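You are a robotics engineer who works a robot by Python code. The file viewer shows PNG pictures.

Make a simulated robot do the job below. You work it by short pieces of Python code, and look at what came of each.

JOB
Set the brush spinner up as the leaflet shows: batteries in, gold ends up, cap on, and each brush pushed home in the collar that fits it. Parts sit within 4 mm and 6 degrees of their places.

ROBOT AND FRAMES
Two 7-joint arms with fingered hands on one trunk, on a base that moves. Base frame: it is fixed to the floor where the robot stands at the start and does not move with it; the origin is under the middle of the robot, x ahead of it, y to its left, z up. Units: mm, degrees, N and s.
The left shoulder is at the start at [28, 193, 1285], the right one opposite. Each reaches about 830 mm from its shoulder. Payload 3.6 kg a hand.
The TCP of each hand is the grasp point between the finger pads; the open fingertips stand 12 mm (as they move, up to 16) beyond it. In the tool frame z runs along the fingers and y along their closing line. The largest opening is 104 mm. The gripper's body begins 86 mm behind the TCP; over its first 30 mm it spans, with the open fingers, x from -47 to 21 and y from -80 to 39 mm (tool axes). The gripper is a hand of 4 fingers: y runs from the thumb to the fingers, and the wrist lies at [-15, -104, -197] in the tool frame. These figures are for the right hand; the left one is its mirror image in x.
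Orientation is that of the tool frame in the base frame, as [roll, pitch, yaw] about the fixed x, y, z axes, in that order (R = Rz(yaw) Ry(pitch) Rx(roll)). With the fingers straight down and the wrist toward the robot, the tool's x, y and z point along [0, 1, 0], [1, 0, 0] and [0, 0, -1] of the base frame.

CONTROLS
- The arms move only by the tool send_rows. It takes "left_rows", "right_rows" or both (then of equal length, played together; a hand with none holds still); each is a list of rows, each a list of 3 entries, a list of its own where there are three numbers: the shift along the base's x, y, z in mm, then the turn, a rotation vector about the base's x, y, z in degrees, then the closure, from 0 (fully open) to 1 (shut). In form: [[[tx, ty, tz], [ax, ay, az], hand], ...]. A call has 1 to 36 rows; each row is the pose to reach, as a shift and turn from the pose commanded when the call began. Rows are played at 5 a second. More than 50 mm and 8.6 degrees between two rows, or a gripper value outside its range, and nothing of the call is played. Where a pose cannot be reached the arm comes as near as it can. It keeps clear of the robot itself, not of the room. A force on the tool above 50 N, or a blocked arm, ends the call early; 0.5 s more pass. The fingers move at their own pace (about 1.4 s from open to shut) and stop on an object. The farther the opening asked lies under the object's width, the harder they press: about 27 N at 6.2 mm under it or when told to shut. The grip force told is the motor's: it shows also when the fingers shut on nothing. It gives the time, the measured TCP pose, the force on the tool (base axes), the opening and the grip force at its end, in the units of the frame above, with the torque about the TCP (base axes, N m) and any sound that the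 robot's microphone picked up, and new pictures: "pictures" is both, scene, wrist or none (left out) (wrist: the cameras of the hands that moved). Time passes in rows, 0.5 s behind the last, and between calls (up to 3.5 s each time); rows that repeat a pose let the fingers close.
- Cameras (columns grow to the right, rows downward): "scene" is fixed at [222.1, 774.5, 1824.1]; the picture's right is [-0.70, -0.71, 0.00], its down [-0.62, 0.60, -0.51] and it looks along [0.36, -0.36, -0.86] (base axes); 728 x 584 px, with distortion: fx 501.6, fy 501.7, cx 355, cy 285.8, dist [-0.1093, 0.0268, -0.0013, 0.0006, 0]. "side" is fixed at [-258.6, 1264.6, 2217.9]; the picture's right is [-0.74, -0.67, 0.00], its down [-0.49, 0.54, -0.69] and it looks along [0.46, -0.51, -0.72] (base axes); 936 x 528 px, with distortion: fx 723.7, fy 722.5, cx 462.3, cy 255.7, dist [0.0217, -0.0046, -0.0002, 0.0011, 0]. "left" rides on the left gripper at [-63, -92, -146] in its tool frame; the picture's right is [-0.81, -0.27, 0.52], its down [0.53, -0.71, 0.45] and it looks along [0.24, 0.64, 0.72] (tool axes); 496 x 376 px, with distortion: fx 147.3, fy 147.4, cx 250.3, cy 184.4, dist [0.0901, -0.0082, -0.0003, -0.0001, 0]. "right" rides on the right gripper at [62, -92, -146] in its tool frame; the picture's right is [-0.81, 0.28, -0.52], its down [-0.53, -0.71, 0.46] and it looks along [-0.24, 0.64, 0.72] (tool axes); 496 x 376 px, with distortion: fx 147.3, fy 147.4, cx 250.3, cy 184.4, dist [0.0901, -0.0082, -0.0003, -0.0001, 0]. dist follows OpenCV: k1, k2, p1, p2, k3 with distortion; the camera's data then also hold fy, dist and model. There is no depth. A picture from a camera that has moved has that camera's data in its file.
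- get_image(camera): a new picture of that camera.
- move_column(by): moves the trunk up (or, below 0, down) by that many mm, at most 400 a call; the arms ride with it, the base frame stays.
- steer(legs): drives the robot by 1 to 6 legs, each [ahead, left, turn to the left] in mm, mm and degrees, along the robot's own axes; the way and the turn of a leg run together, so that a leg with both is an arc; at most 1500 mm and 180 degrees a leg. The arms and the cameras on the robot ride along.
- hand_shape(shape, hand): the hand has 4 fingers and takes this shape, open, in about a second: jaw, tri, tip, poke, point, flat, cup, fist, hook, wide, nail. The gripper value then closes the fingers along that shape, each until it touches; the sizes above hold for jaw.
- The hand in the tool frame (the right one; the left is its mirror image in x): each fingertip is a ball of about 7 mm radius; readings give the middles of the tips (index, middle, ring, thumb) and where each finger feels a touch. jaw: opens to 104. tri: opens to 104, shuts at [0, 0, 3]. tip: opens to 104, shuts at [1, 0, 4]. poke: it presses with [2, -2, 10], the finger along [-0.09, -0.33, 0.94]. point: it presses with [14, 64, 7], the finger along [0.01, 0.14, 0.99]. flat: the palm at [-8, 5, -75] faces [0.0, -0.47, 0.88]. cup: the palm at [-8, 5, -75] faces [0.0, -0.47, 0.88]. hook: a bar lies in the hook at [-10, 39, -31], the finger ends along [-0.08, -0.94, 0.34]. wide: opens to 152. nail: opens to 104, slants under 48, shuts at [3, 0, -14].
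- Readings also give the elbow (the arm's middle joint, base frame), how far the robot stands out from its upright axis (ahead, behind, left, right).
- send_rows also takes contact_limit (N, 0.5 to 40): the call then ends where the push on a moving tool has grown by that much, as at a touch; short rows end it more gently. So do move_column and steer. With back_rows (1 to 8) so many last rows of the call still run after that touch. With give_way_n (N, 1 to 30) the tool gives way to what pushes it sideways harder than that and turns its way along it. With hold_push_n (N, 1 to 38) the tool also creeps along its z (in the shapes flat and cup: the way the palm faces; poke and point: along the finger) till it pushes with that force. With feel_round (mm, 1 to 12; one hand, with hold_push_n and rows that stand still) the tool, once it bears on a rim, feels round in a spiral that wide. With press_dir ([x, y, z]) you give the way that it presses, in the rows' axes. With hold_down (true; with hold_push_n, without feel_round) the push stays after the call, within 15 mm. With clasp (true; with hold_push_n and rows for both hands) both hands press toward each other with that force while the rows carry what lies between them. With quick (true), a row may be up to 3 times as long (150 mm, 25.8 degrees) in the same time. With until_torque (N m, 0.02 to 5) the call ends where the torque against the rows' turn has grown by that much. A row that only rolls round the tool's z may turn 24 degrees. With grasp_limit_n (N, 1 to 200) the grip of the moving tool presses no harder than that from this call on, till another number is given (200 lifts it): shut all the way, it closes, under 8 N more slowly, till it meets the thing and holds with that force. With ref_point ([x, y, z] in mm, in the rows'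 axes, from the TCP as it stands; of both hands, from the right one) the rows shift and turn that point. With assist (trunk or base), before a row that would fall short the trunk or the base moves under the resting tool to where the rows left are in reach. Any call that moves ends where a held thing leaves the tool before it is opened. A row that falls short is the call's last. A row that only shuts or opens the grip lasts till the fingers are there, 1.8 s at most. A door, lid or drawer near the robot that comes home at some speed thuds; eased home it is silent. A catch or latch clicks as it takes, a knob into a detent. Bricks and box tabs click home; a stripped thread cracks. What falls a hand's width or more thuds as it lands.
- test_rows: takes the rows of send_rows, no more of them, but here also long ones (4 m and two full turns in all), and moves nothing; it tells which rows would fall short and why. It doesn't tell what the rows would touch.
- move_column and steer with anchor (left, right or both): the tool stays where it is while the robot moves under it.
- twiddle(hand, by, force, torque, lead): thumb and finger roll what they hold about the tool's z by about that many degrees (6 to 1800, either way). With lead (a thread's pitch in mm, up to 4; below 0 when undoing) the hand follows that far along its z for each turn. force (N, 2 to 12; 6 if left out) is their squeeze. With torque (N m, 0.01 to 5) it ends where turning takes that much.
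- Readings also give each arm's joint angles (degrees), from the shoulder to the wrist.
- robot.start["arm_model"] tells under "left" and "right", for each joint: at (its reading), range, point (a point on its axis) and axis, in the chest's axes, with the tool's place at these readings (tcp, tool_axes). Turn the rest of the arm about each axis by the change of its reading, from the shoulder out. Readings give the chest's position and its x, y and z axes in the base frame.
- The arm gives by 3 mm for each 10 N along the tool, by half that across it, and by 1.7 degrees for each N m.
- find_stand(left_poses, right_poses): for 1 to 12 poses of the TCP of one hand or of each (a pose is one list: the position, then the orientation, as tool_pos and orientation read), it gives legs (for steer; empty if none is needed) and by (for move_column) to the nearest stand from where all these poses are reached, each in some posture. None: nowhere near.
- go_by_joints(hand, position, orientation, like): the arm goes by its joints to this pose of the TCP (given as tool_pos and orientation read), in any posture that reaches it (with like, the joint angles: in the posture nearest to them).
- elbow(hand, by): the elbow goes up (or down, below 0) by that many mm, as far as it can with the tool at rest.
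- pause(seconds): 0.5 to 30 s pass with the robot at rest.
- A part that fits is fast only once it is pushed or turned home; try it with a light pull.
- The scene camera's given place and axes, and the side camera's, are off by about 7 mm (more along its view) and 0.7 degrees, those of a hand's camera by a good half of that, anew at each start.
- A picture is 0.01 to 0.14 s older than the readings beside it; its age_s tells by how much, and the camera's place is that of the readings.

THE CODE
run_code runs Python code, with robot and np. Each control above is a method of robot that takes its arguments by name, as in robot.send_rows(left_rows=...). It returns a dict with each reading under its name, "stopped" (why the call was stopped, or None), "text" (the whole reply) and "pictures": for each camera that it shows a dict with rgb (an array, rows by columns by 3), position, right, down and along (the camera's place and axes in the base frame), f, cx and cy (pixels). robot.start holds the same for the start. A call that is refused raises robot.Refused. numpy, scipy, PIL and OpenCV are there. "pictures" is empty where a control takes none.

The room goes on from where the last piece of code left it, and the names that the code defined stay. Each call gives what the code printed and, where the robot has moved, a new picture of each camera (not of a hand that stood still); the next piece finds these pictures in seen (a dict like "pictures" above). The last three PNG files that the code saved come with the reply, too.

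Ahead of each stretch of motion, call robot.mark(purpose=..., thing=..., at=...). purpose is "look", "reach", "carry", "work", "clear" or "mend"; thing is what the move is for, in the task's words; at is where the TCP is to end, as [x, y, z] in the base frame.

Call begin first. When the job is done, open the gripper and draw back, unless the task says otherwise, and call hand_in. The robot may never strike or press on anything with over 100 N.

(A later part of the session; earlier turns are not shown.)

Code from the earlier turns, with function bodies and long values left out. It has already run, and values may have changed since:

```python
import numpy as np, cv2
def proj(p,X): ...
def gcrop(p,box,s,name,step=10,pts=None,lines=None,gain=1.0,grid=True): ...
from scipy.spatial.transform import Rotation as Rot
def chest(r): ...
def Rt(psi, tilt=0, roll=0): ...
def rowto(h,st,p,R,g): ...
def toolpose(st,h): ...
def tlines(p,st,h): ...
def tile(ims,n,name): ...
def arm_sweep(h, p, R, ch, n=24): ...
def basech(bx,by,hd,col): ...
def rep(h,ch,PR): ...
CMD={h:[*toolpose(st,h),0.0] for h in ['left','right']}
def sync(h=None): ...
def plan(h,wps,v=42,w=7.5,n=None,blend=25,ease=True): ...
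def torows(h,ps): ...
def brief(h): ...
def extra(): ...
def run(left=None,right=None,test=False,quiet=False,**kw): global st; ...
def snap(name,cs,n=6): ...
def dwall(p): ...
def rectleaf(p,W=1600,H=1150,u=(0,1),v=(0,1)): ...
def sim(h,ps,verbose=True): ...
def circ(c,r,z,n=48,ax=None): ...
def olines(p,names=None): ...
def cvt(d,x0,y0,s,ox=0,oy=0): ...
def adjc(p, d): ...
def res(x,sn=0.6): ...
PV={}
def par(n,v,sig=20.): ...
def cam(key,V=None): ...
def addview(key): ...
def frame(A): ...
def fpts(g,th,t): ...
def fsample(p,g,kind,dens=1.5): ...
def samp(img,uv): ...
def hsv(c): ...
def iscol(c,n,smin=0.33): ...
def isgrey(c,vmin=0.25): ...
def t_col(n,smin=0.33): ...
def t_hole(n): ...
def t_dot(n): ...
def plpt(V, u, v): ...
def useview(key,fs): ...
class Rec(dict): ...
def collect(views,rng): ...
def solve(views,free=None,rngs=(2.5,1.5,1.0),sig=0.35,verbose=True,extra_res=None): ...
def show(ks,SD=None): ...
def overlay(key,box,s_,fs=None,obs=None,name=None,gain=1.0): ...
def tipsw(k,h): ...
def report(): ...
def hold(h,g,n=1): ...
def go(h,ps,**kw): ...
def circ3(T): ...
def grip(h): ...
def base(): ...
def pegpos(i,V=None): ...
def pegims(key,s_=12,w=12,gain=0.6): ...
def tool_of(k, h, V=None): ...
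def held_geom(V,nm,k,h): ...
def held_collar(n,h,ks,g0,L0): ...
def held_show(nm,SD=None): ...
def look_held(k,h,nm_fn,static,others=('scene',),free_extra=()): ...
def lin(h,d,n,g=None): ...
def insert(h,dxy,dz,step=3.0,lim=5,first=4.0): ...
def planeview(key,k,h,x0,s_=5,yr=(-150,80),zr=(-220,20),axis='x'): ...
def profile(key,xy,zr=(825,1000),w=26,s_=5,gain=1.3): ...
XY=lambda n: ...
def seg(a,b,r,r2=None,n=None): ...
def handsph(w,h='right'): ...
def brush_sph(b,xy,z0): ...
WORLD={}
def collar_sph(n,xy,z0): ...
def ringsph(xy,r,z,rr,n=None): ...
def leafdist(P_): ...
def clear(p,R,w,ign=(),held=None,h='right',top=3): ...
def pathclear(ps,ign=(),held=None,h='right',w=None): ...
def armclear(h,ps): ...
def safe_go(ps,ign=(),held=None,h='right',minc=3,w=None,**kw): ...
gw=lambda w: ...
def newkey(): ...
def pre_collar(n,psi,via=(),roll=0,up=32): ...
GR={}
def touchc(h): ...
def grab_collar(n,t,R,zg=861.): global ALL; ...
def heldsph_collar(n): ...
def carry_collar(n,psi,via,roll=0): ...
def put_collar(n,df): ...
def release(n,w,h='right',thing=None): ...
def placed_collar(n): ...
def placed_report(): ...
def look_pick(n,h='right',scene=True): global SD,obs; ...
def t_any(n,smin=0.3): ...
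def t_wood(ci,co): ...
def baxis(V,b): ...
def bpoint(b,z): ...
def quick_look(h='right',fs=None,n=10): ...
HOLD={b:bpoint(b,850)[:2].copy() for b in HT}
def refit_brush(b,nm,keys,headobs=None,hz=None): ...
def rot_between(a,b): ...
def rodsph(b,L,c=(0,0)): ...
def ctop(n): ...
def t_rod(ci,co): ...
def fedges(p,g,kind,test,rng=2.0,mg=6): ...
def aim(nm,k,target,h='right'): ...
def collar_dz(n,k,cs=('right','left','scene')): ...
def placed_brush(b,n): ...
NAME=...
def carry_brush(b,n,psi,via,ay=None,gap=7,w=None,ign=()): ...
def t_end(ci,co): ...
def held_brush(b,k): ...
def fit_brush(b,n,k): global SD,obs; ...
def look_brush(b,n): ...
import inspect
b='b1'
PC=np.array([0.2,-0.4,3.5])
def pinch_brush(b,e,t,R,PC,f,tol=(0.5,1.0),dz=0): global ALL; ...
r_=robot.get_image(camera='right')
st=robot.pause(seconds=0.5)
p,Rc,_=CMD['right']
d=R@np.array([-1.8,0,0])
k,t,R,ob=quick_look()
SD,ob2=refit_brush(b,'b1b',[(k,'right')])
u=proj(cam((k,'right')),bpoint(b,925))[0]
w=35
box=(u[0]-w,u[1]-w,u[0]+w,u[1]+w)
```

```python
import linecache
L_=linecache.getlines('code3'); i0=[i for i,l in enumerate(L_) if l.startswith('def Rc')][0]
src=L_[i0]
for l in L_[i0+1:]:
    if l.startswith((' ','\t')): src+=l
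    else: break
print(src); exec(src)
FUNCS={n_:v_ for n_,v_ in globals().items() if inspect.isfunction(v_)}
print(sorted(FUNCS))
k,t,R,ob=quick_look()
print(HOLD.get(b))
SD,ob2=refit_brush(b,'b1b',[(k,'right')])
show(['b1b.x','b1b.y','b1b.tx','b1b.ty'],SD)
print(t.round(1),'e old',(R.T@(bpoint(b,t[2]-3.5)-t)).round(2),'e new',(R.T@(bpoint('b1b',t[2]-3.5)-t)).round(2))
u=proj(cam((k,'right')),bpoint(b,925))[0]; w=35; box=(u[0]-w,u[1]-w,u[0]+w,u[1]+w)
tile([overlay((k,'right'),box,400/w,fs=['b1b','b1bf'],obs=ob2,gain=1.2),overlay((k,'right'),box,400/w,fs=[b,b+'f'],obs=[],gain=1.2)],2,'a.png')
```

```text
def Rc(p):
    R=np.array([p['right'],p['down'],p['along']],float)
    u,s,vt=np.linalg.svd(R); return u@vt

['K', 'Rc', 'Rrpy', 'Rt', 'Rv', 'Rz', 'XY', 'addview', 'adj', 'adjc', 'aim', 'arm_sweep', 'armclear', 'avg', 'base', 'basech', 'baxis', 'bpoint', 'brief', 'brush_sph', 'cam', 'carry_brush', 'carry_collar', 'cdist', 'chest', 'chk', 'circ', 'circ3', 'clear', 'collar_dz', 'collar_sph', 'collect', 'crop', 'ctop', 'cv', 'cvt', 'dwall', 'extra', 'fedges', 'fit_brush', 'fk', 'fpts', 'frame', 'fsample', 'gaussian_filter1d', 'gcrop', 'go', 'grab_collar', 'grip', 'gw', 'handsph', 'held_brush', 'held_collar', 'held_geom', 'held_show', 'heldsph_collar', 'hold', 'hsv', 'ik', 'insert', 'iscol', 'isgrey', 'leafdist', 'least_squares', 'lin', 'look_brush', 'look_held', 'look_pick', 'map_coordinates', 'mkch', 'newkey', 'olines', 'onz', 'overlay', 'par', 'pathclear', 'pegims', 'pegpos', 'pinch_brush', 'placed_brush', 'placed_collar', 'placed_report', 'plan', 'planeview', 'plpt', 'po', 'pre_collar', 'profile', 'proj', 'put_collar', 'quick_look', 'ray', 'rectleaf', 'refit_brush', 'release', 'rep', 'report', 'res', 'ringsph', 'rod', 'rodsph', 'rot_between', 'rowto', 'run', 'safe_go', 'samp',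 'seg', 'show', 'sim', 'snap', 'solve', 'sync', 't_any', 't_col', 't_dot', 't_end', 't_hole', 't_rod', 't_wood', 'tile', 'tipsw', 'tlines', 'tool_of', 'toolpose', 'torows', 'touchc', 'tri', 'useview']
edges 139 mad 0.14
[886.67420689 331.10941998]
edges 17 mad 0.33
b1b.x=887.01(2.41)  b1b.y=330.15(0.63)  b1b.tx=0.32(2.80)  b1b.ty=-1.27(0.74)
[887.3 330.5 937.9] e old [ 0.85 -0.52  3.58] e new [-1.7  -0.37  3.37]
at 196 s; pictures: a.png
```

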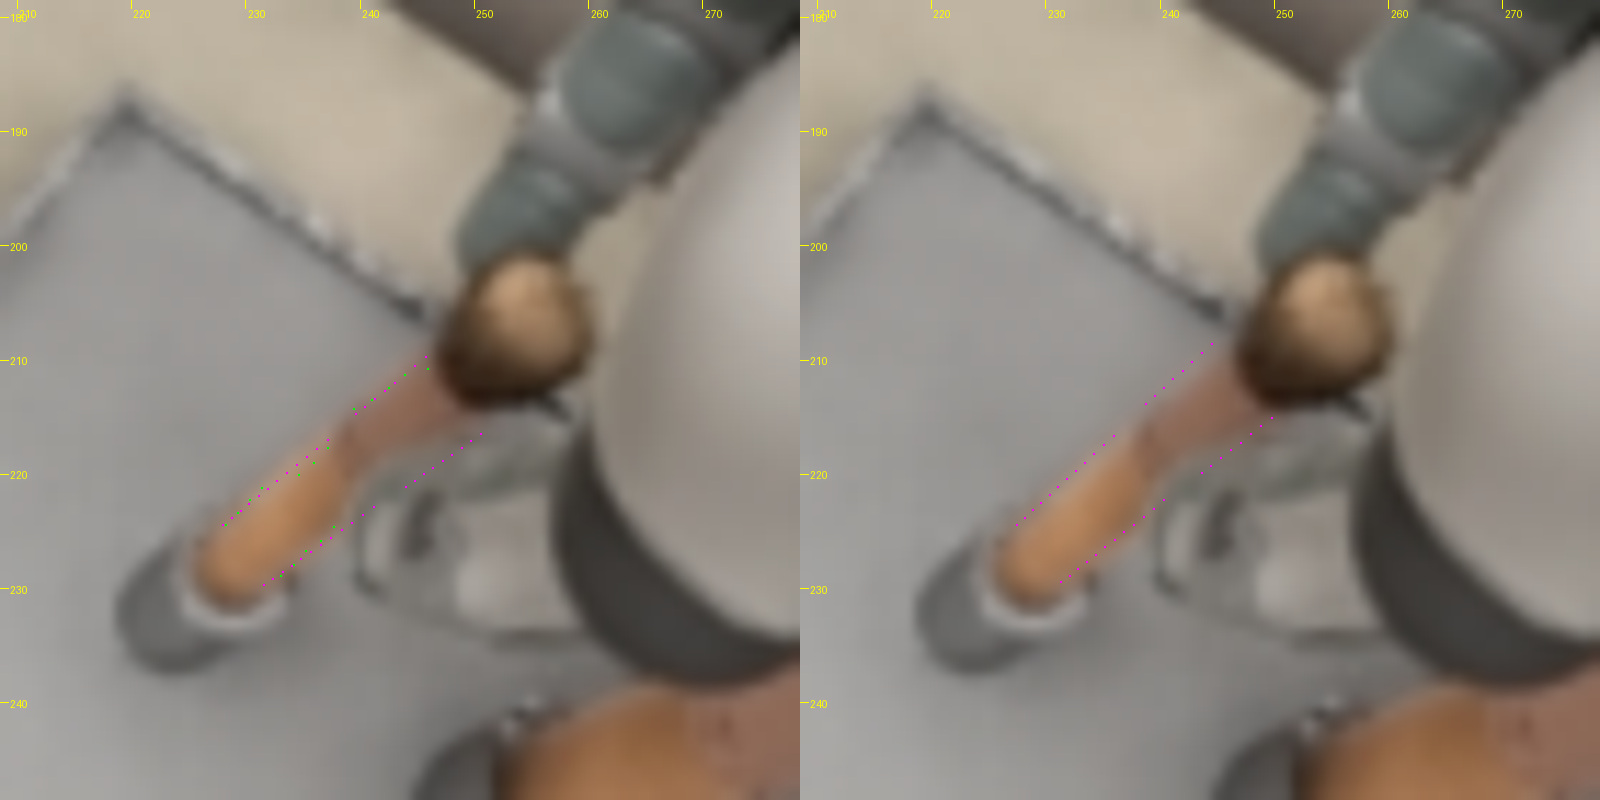

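```python
e=R.T@(bpoint(b,t[2]-3.5)-t)
t[2]=937.2
robot.mark(purpose='reach',thing=NAME[b],at=[float(x) for x in CMD['right'][0]])
pinch_brush(b,e,t,R,PC,6,tol=(1.0,1.0))
print(GR[b])
```

```text
right pos [887.1 330.6 936.5] psi 15.0 z [-0.023  0.08  -0.996] F [0.1, -0.6, -0.6] T [0.01, -0.01, 0.0] w 8.1 gf 6.2 | stop: None
   {'left_mean force': [-0.3, -0.34, -0.05]}
[[0.8, 9.0, 3.9], [-8.4, -3.1, -50.3], [-24.9, -7.4, -57.7], [0.1, -12.4, 2.5]] [[1.4, 4.2, 3.8], None, None, [-0.1, -6.2, 2.9]]
{'c': array([ 0.65, -1.  ]), 'L': np.float64(100.1910383097862), 'A': array([ 0.08275579, -0.00040323, -0.99656978])}
at 197 s; pictures: scene, right, side
```

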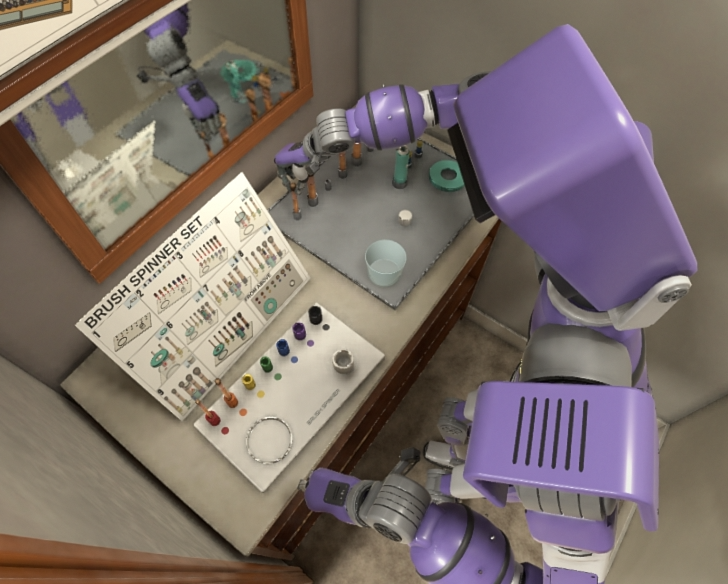

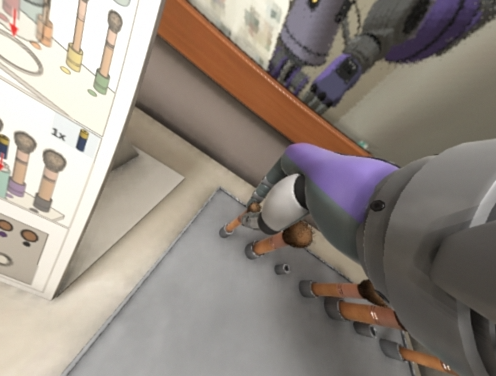

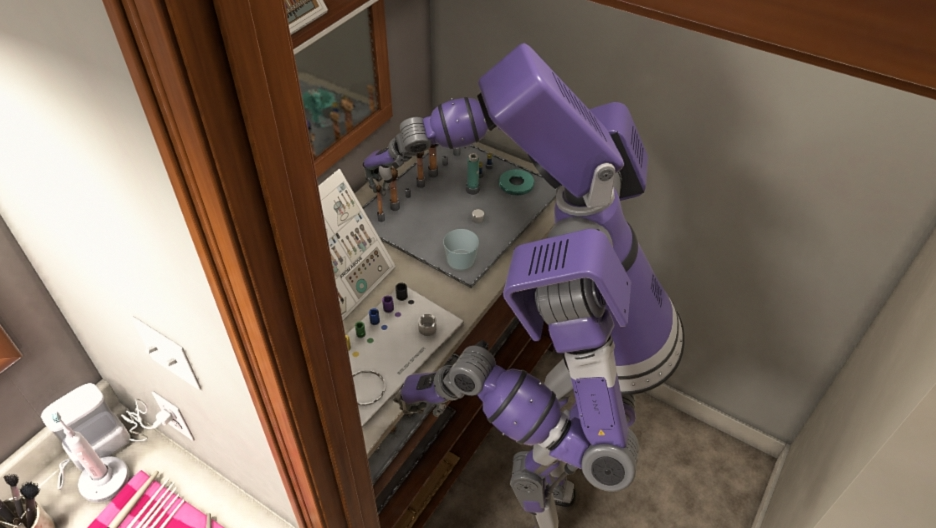

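```python
k,df,Aw=carry_brush('b1','yellow',25,via=[((790,360,1012),17),((660,520,1014),22)],ay=3.5)
```

```text
clearance [(8.6, 16, 'held', 'yellow'), (14.2, 0, 'ring', 'b2'), (33.5, 14, 'held', 'green'), (33.9, 6, 'held', 'leaflet')]
arm (152, 4, 'wall') ikerr 0.0 q [ 81.  12. -82.  92.  27. -84.  86.]
right pos [626.2 691.7 979.1] psi 24.8 z [ 0.022  0.097 -0.995] F [0.0, -0.4, -0.3] T [0.01, -0.01, -0.02] w 8.6 gf 5.8 | stop: None
[[0.8, 9.0, 3.9], [-8.2, -2.4, -58.8], [-24.6, -5.0, -64.5], [0.0, -11.7, 2.0]] [[0.8, 3.9, 4.2], None, None, [0.4, -6.0, 1.4]]
edges 121 mad 0.13
{('right', ''): 18, ('right', 'e'): 13, ('left', ''): 49, ('left', 'f'): 21, ('scene', ''): 9, ('scene', 'e'): 11} dr 0.43
Hb1.gx=0.27(0.29)  Hb1.gy=-1.47(0.64)  Hb1.L=100.07(0.96)  Hb1.ax=4.86(0.29)  Hb1.ay=1.47(0.50)
bottom in tool [ -8.18  -4.02 102.98]
end [628.18 691.53 875.44] axis [-0.036 -0.01   0.999] diff [-4.62 -2.1  -4.21]
at 201 s; pictures: scene, right, side, a.png
```

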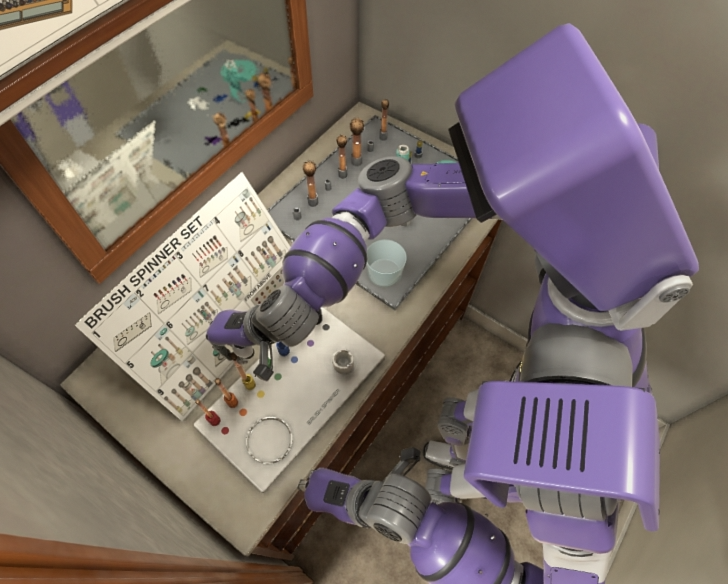

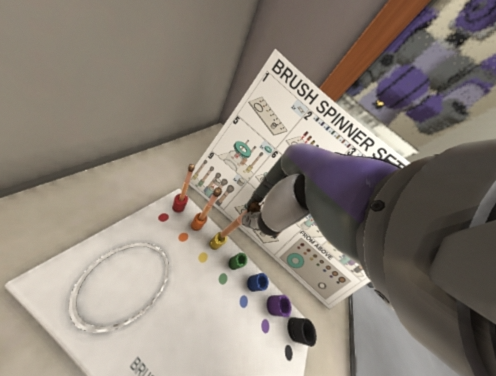

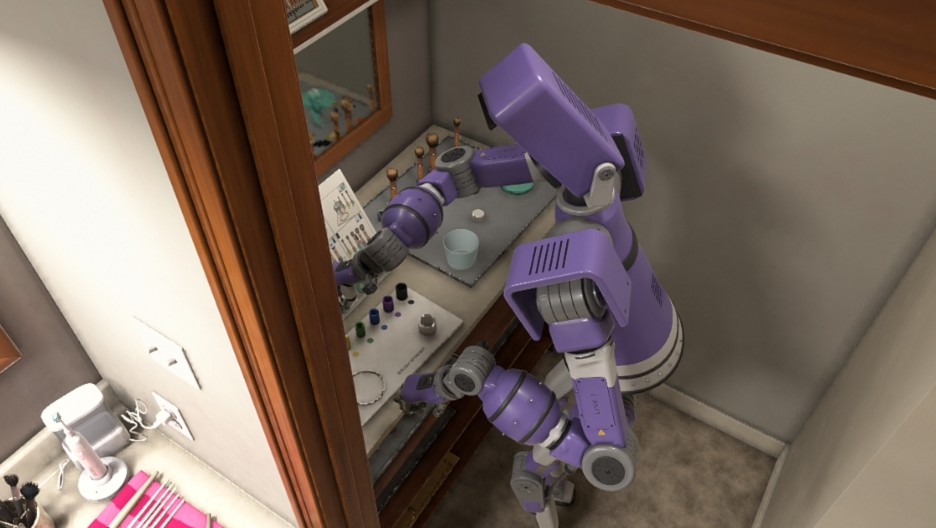

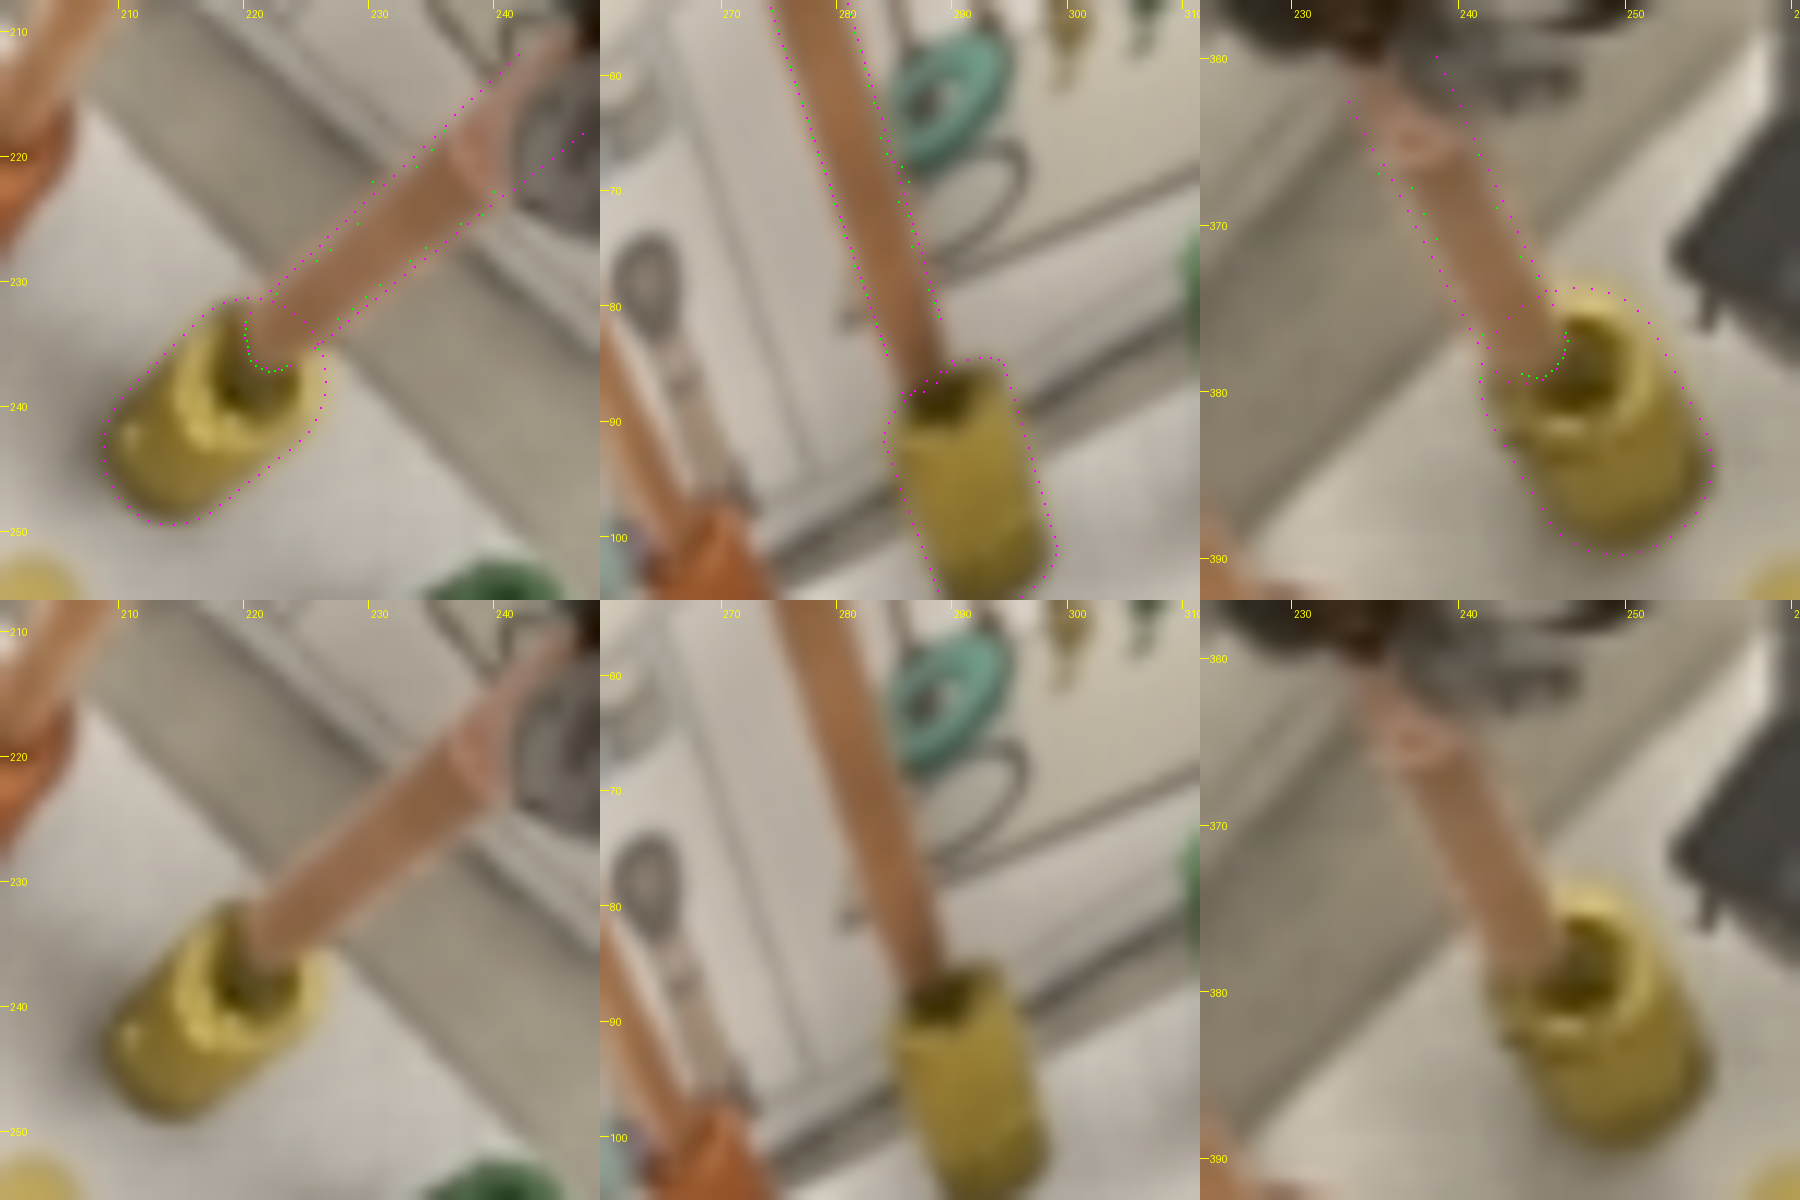

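```python
p1,R1=aim('Hb1',k,ctop('yellow')+[0,0,3])
print(p1-CMD['right'][0], np.degrees(Rot.from_matrix(R1@CMD['right'][1].T).as_rotvec()))
go('right',[(p1,R1,1.0)])
k,df,Aw=look_brush('b1','yellow')
```

```text
[-0.88499016 -1.029315   -1.18827435] [-0.59485916  2.06989542  0.        ]
right pos [625.1 689.8 977.7] psi 24.8 z [-0.017  0.086 -0.996] F [0.2, 0.1, 0.2] T [0.0, 0.01, -0.01] w 8.6 gf 6.4 | stop: None
edges 119 mad 0.14
{('right', ''): 11, ('right', 'e'): 13, ('left', ''): 47, ('left', 'f'): 22, ('scene', ''): 13, ('scene', 'e'): 13} dr 0.30
Hb1.gx=0.19(0.29)  Hb1.gy=-1.52(0.64)  Hb1.L=100.42(0.95)  Hb1.ax=4.02(0.29)  Hb1.ay=3.11(0.51)
bottom in tool [ -6.83  -6.94 103.33]
end [620.35 688.51 873.68] axis [0.034 0.001 0.999] diff [ 3.22  0.92 -2.44]
at 201 s; pictures: scene, side, a.png
```

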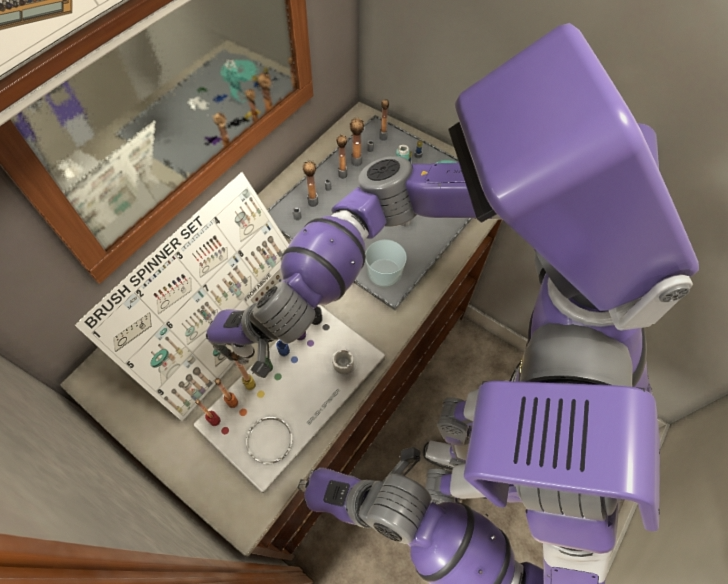

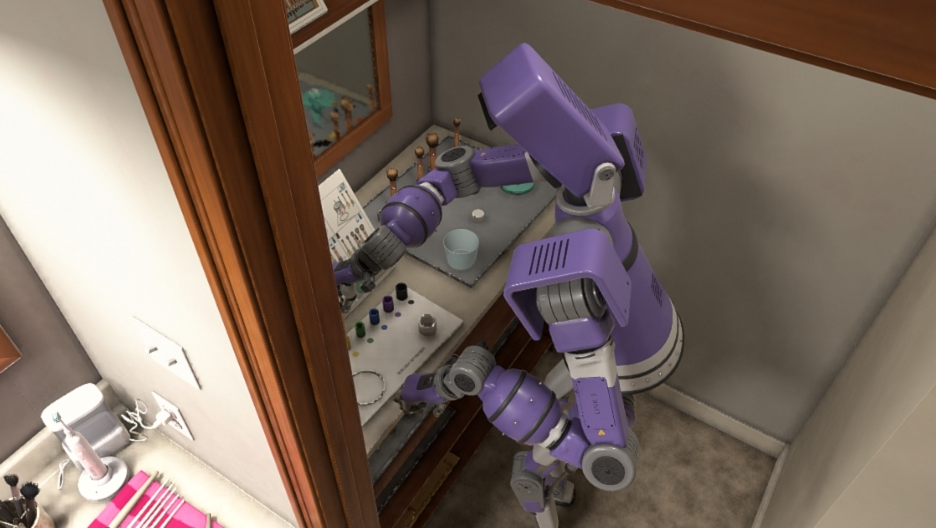

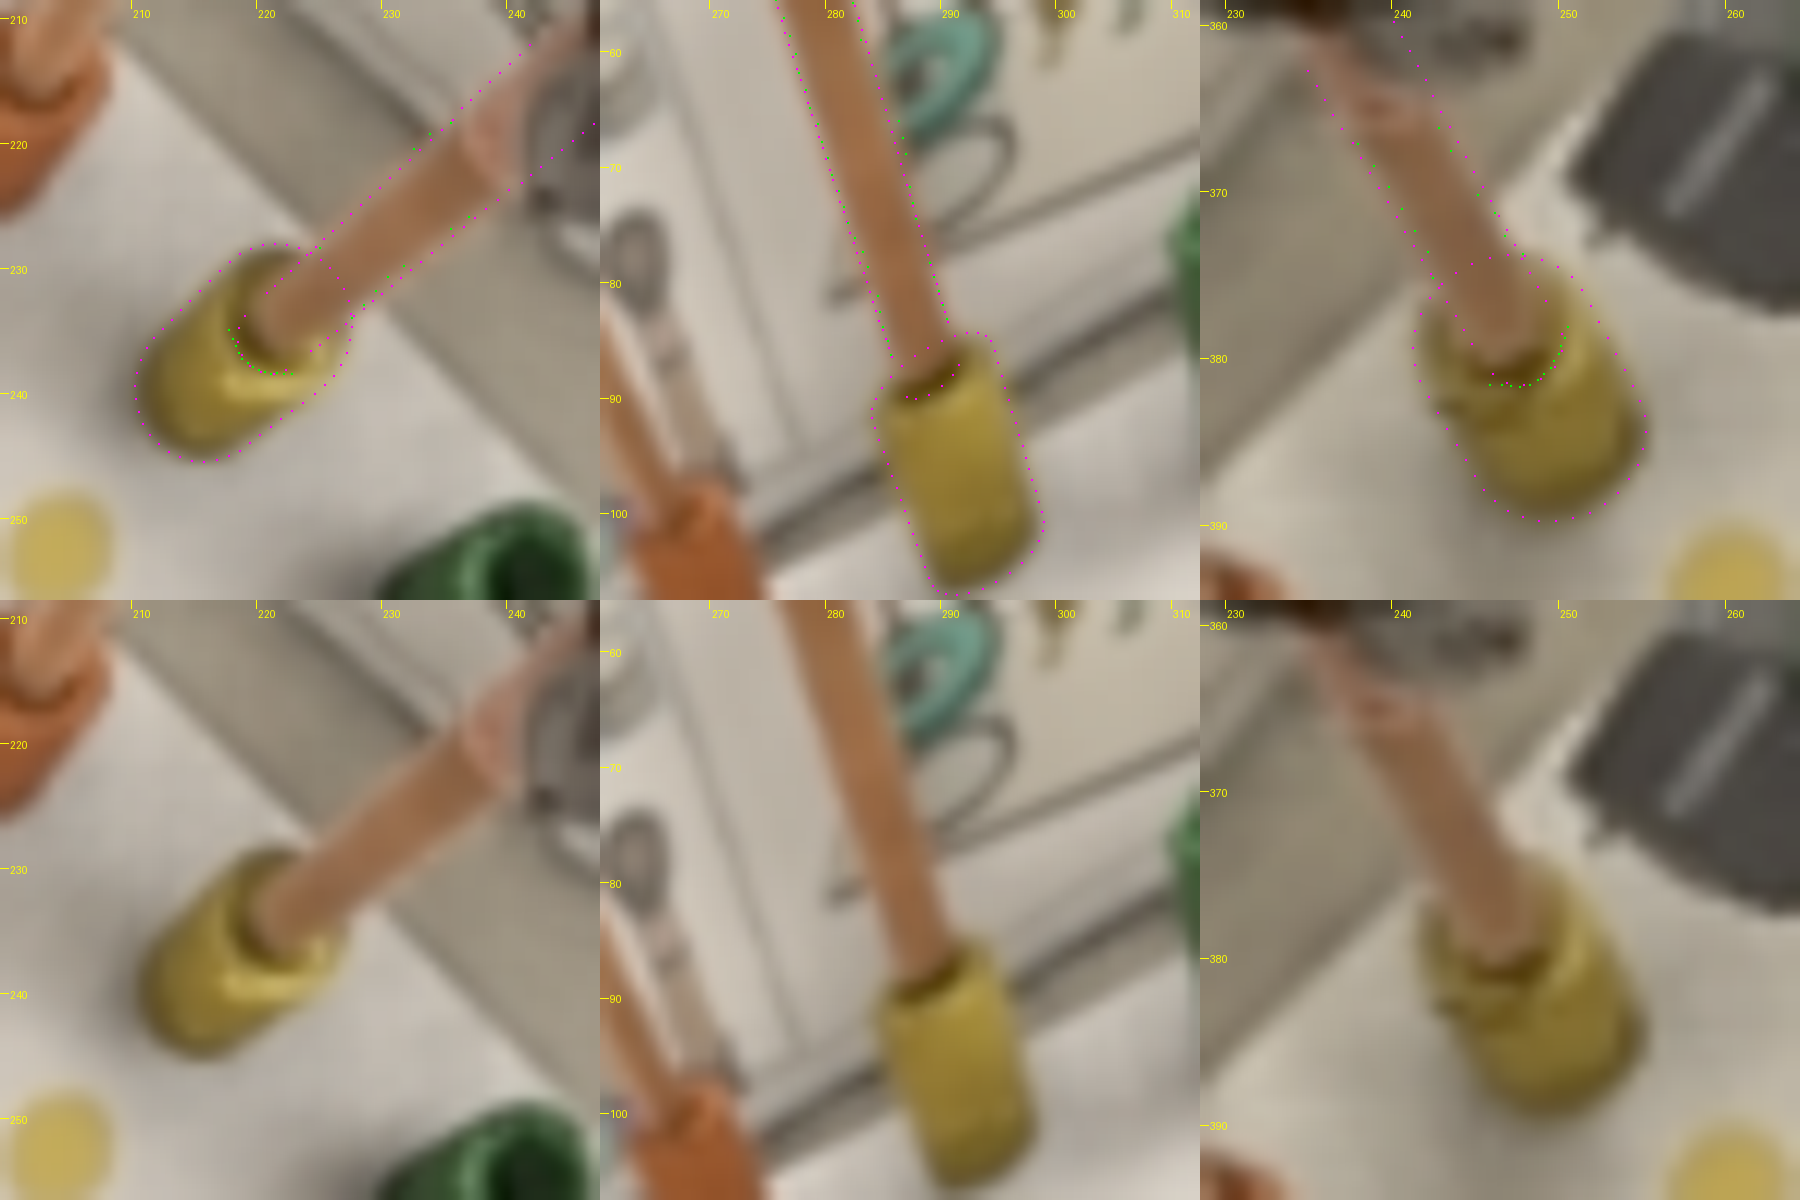

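```python
def set_held(nm,**kw):
    for a_,v_ in kw.items(): PV[nm+'.'+a_]=v_
def show_held(b,n,k):
    nm='H'+b; fs=[nm+k,nm+k+'e',nm+k+'f']
    Bw,Aw=held_geom(PV,nm,k,'right'); df=ctop(n)-Bw; print('end',Bw.round(2),'axis',Aw.round(3),'diff',df.round(2))
    ims=[]
    for c,w in(('right',16),('left',20),('scene',14)):
        u=proj(cam((k,c)),Bw+Aw*6)[0]; box=(u[0]-w,u[1]-w,u[0]+w,u[1]+w)
        ims.append(overlay((k,c),box,300/w,fs=fs+['P'+n],obs=[],gain=1.2))
    tile(ims,3,'a.png'); return df
set_held('Hb1',gx=0.27,gy=-1.47,L=100.07,ax=4.86,ay=1.47,dr=0.43)
df=show_held('b1','yellow',k)
```

```text
end [623.56 688.47 873.97] axis [0.002 0.002 1.   ] diff [ 0.    0.96 -2.74]
at 201 s; pictures: a.png
```

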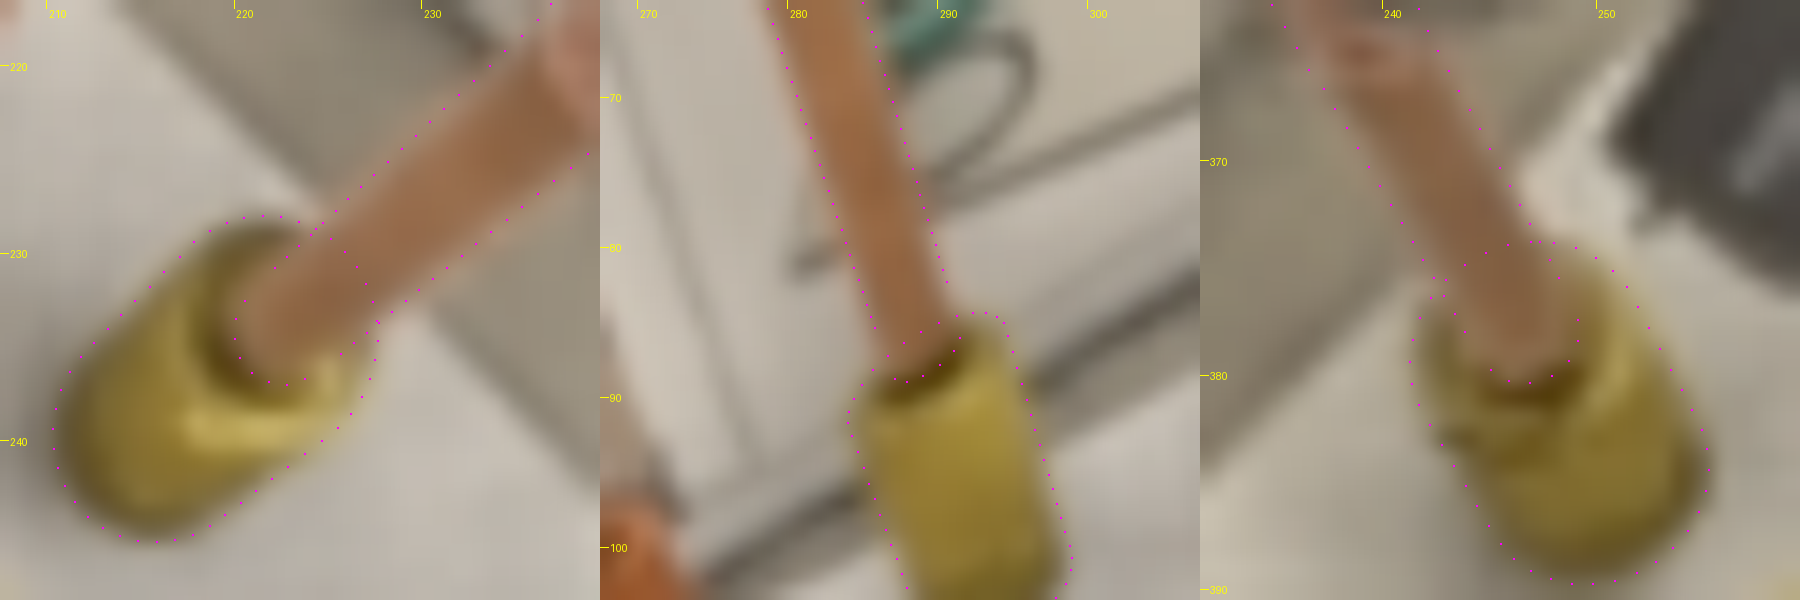

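```python
def push_brush(b,dxy,gap,lim=3,press=6,extra_=3.5):
    robot.mark(purpose='work',thing=NAME[b],at=[float(x) for x in CMD['right'][0]+[dxy[0],dxy[1],-gap-20]])
    z0=st['right_tool_pos'][2]
    insert('right',dxy,gap+20+extra_,step=2.5,lim=lim,first=min(1.5,gap/2)); hd=st.get('heard'); dep=z0-st['right_tool_pos'][2]-gap
    print('heard',hd,'depth %.1f'%dep)
    if dep>15:
        go('right',hold('right',1.0,3),hold_push_n=press); hd=hd or st.get('heard')
        print('heard',st.get('heard'),'depth %.1f'%(z0-st['right_tool_pos'][2]-gap),st['right_fingertips'],st.get('right_touch'))
    return hd
hd=push_brush('b1',(0,0.6),2.74)
```

```text
right pos [624.4 689.7 955.6] psi 24.8 z [-0.015  0.087 -0.996] F [-0.7, -0.4, 1.0] T [0.01, 0.01, -0.01] w 8.9 gf 6.0 | stop: stopped in row 11 (right hand): the force on the tool changed by as much as was asked; the commanded pose now lies on the row's line, as far along as the tool got
   {'heard': 'snap', 'stopped in row 11 (right hand)': "the force on the tool changed by as much as was asked; the commanded pose now lies on the row's line, as far along as the tool got"}
went down 22.1
heard snap depth 19.4
right pos [625.2 689.7 953.7] psi 24.9 z [-0.013  0.09  -0.996] F [0.2, 1.4, 3.9] T [0.01, -0.04, -0.01] w 6.5 gf 6.6 | stop: None
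   {'left_mean force': [0.19, -0.46, -0.01]}
heard None depth 21.3 [[0.8, 9.0, 3.9], [-8.2, -2.4, -58.8], [-24.6, -5.0, -64.5], [1.1, -11.7, 2.0]] [[-0.4, 4.4, 4.3], None, None, [0.5, -6.3, 2.9]]
at 205 s; pictures: scene, right, side
```

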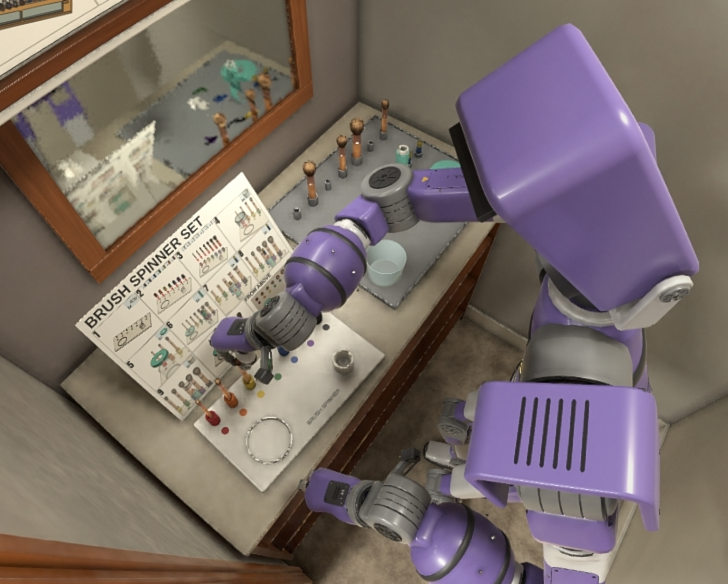

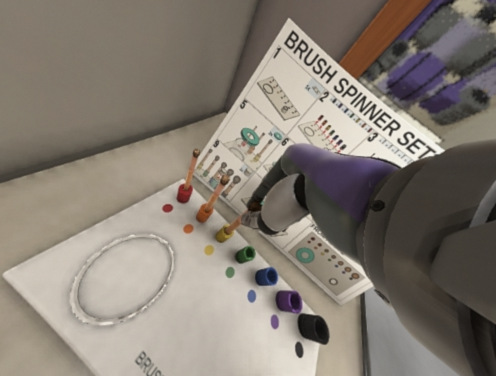

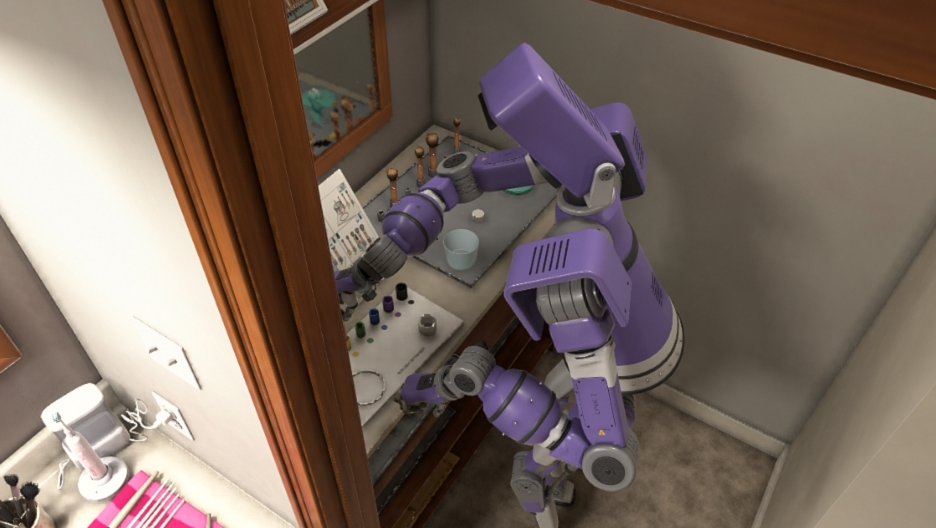

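```python
placed_brush('b1','yellow')
b='b7'
for psi in (-40,-30,-20,-10,0):
  for z,roll in ((925,0),(932,0),(932,5)):
    R=Rt(psi,0,roll); p=bpoint(b,z-3.5)-R@np.array([0,0,3.5])
    print(psi,z,roll,clear(p,R,34,ign=(b,)), clear(p,R,10,ign=[x for x in WORLD if x!=b],top=4))
  ps=plan('right',[((625,690,1005),None,0.7),((670,500,1010),Rt(15),0.7),((830,60,1020),Rt(psi),0.7),(p+[0,0,55],R,.7),(p,R,.7)],v=40)
  armclear('right',ps)
```

```text
-40 925 0 [(39.5, 'middle', 'wall'), (40.9, 'palm', 'wall'), (45.7, 'ring', 'wall')] [(-3.1, 'thumb', 'b7'), (3.0, 'index', 'b7'), (3.3, 'middle', 'b7'), (9.8, 'ring', 'b7')]
-40 932 0 [(39.5, 'middle', 'wall'), (40.9, 'palm', 'wall'), (45.7, 'ring', 'wall')] [(-3.0, 'thumb', 'b7'), (3.1, 'index', 'b7'), (3.3, 'middle', 'b7'), (13.1, 'ring', 'b7')]
-40 932 5 [(35.7, 'palm', 'wall'), (36.8, 'middle', 'wall'), (42.3, 'ring', 'wall')] [(-3.0, 'thumb', 'b7'), (3.0, 'index', 'b7'), (3.2, 'middle', 'b7'), (15.0, 'ring', 'b7')]
arm (90, 18, 'wall') ikerr 0.0 q [ 66.  74. -71.  53.  59. -46.  68.]
-30 925 0 [(39.9, 'palm', 'wall'), (44.5, 'middle', 'wall'), (45.5, 'ring', 'wall')] [(-3.0, 'thumb', 'b7'), (2.8, 'index', 'b7'), (3.4, 'middle', 'b7'), (10.1, 'ring', 'b7')]
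-30 932 0 [(39.9, 'palm', 'wall'), (44.6, 'middle', 'wall'), (45.5, 'ring', 'wall')] [(-2.9, 'thumb', 'b7'), (2.9, 'index', 'b7'), (3.5, 'middle', 'b7'), (13.3, 'ring', 'b7')]
-30 932 5 [(33.8, 'palm', 'wall'), (40.3, 'ring', 'wall'), (41.3, 'middle', 'wall')] [(-2.9, 'thumb', 'b7'), (2.8, 'index', 'b7'), (3.4, 'middle', 'b7'), (15.2, 'ring', 'b7')]
arm (78, 22, 'wall') ikerr 0.0 q [ 66.  75. -73.  53.  67. -39.  53.]
-20 925 0 [(40.0, 'palm', 'wall'), (45.8, 'ring', 'wall'), (50.2, 'thumb', 'hold_b7')] [(-2.8, 'thumb', 'b7'), (2.6, 'index', 'b7'), (3.5, 'middle', 'b7'), (10.4, 'ring', 'b7')]
-20 932 0 [(40.0, 'palm', 'wall'), (45.8, 'ring', 'wall'), (50.8, 'middle', 'wall')] [(-2.8, 'thumb', 'b7'), (2.7, 'index', 'b7'), (3.5, 'middle', 'b7'), (13.6, 'ring', 'b7')]
-20 932 5 [(33.1, 'palm', 'wall'), (39.6, 'ring', 'wall'), (47.2, 'middle', 'wall')] [(-2.8, 'thumb', 'b7'), (2.6, 'index', 'b7'), (3.4, 'middle', 'b7'), (15.5, 'ring', 'b7')]
arm (65, 22, 'wall') ikerr 0.0 q [ 66.  76. -73.  50.  80. -34.  33.]
-10 925 0 [(41.2, 'palm', 'wall'), (47.0, 'ring', 'wall'), (47.9, 'wrist', 'wall')] [(-2.6, 'thumb', 'b7'), (2.3, 'index', 'b7'), (3.5, 'middle', 'b7'), (10.6, 'ring', 'b7')]
-10 932 0 [(41.2, 'palm', 'wall'), (47.0, 'ring', 'wall'), (48.0, 'wrist', 'wall')] [(-2.6, 'thumb', 'b7'), (2.4, 'index', 'b7'), (3.5, 'middle', 'b7'), (13.8, 'ring', 'b7')]
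-10 932 5 [(31.6, 'wrist', 'wall'), (33.7, 'palm', 'wall'), (40.3, 'ring', 'wall')] [(-2.6, 'thumb', 'b7'), (2.3, 'index', 'b7'), (3.4, 'middle', 'b7'), (15.7, 'ring', 'b7')]
arm (52, 22, 'wall') ikerr 0.0 q [ 66.  75. -72.  44.  98. -32.   8.]
0 925 0 [(29.1, 'wrist', 'wall'), (43.4, 'palm', 'wall'), (49.3, 'ring', 'wall')] [(-2.4, 'thumb', 'b7'), (2.0, 'index', 'b7'), (3.5, 'middle', 'b7'), (10.8, 'ring', 'b7')]
0 932 0 [(29.1, 'wrist', 'wall'), (43.5, 'palm', 'wall'), (49.3, 'ring', 'wall')] [(-2.4, 'thumb', 'b7'), (2.1, 'index', 'b7'), (3.5, 'middle', 'b7'), (14.0, 'ring', 'b7')]
0 932 5 [(12.0, 'wrist', 'wall'), (35.5, 'palm', 'wall'), (42.3, 'ring', 'wall')] [(-2.3, 'thumb', 'b7'), (2.0, 'index', 'b7'), (3.4, 'middle', 'b7'), (12.0, 'wrist', 'wall')]
arm (41, 22, 'wall') ikerr 0.0 q [ 66.  72. -70.  35. 114. -36. -19.]
at 205 s; pictures: none, as the robot has not moved
```

```python
p0=release('yellow',24,thing=NAME['b1']); print(st.get('right_touch'),st['right_width'])
b='b7'; psi=-25; R=Rt(psi); PC=np.array([-0.3,1.5,3.5]); pg=bpoint(b,925.5)-R@PC
robot.mark(purpose='reach',thing=NAME[b],at=[float(x) for x in pg])
ps=plan('right',[(p0+[0,0,52],None,gw(26)),((675,500,1012),Rt(12),gw(40)),((865,40,1020),Rt(psi),gw(70))],v=44,blend=25)
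print(len(ps)); print(clear(ps[-1][0],ps[-1][1],104))
safe_go(ps,ign=('p_b1',))
st=robot.hand_shape(shape='tri',hand='right'); CMD['right'][2]=0; print(st['right_shape'],st['right_fingertips'],st['stopped'])
g=gw(34)
ps=plan('right',[(pg+[0,0,62],R,g),(pg,R,g)],v=30,blend=15)
ps=[(p_,R_,max(g_,min(g,0.2*(i+1)))) for i,(p_,R_,g_) in enumerate(ps)]
print([round(x[2],2) for x in ps],[x[0].round().tolist() for x in ps])
safe_go(ps,ign=(b,))
k,t,R,ob=quick_look()
e=R.T@(bpoint(b,t[2]-3.5)-t); print(t.round(1),'e',e.round(2),st['right_fingertips'],st.get('right_touch'))
u=proj(cam((k,'right')),bpoint(b,915))[0]; w=40; box=(u[0]-w,u[1]-w,u[0]+w,u[1]+w)
tile([overlay((k,'right'),box,400/w,fs=[b,b+'f'],obs=ob,gain=1.2),gcrop(cam((k,'right')),box,400/w,None,gain=1.2)],2,'a.png')
```

```text
None 24.2
19
[(52.9, 'thumb', 'sp'), (53.2, 'middle', 'b7'), (60.4, 'index', 'b7')]
clearance [(24.4, 0, 'index', 'p_b6'), (36.7, 16, 'index', 'b5'), (53.9, 15, 'index', 'b4'), (72.8, 12, 'index', 'b2')]
arm (89, 16, 'wall') ikerr 0.0 q [ 71.  91. -70.  91.  55. -59.  68.]
right pos [ 865.2   39.9 1019.3] psi -24.9 z [-0.004  0.004 -1.   ] F [-0.4, 0.2, 0.5] T [-0.01, 0.02, 0.0] w 68.6 gf 0.1 | stop: None
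tri [[7.8, 57.3, 3.1], [-8.7, 54.6, 4.5], [-24.7, -7.3, -54.8], [-0.5, -58.9, 2.0]] None
[0.2, 0.4, 0.6, 0.67, 0.67, 0.67, 0.67, 0.67] [[872.0, 33.0, 1017.0], [886.0, 20.0, 1011.0], [903.0, 3.0, 1003.0], [921.0, -14.0, 995.0], [930.0, -24.0, 980.0], [931.0, -24.0, 955.0], [931.0, -24.0, 937.0], [931.0, -24.0, 929.0]]
clearance [(40.9, 5, 'palm', 'wall'), (56.9, 0, 'thumb', 'sp'), (62.5, 1, 'index', 'b5')]
arm (83, 4, 'wall') ikerr 0.0 q [ 63.  73. -67.  51.  64. -41.  46.]
right pos [929.3 -23.6 928.4] psi -24.8 z [-0.004  0.004 -1.   ] F [0.3, 0.3, -0.1] T [0.01, -0.03, 0.02] w 35.2 gf 0.1 | stop: None
edges 88 mad 0.29
[929.3 -24.1 928.4] e [0.28 2.76 3.48] [[8.1, 23.4, 3.8], [-9.2, 23.7, 3.9], [-25.1, -7.3, -56.0], [0.8, -25.2, 2.9]] None
at 214 s; pictures: scene, right, side, a.png
```

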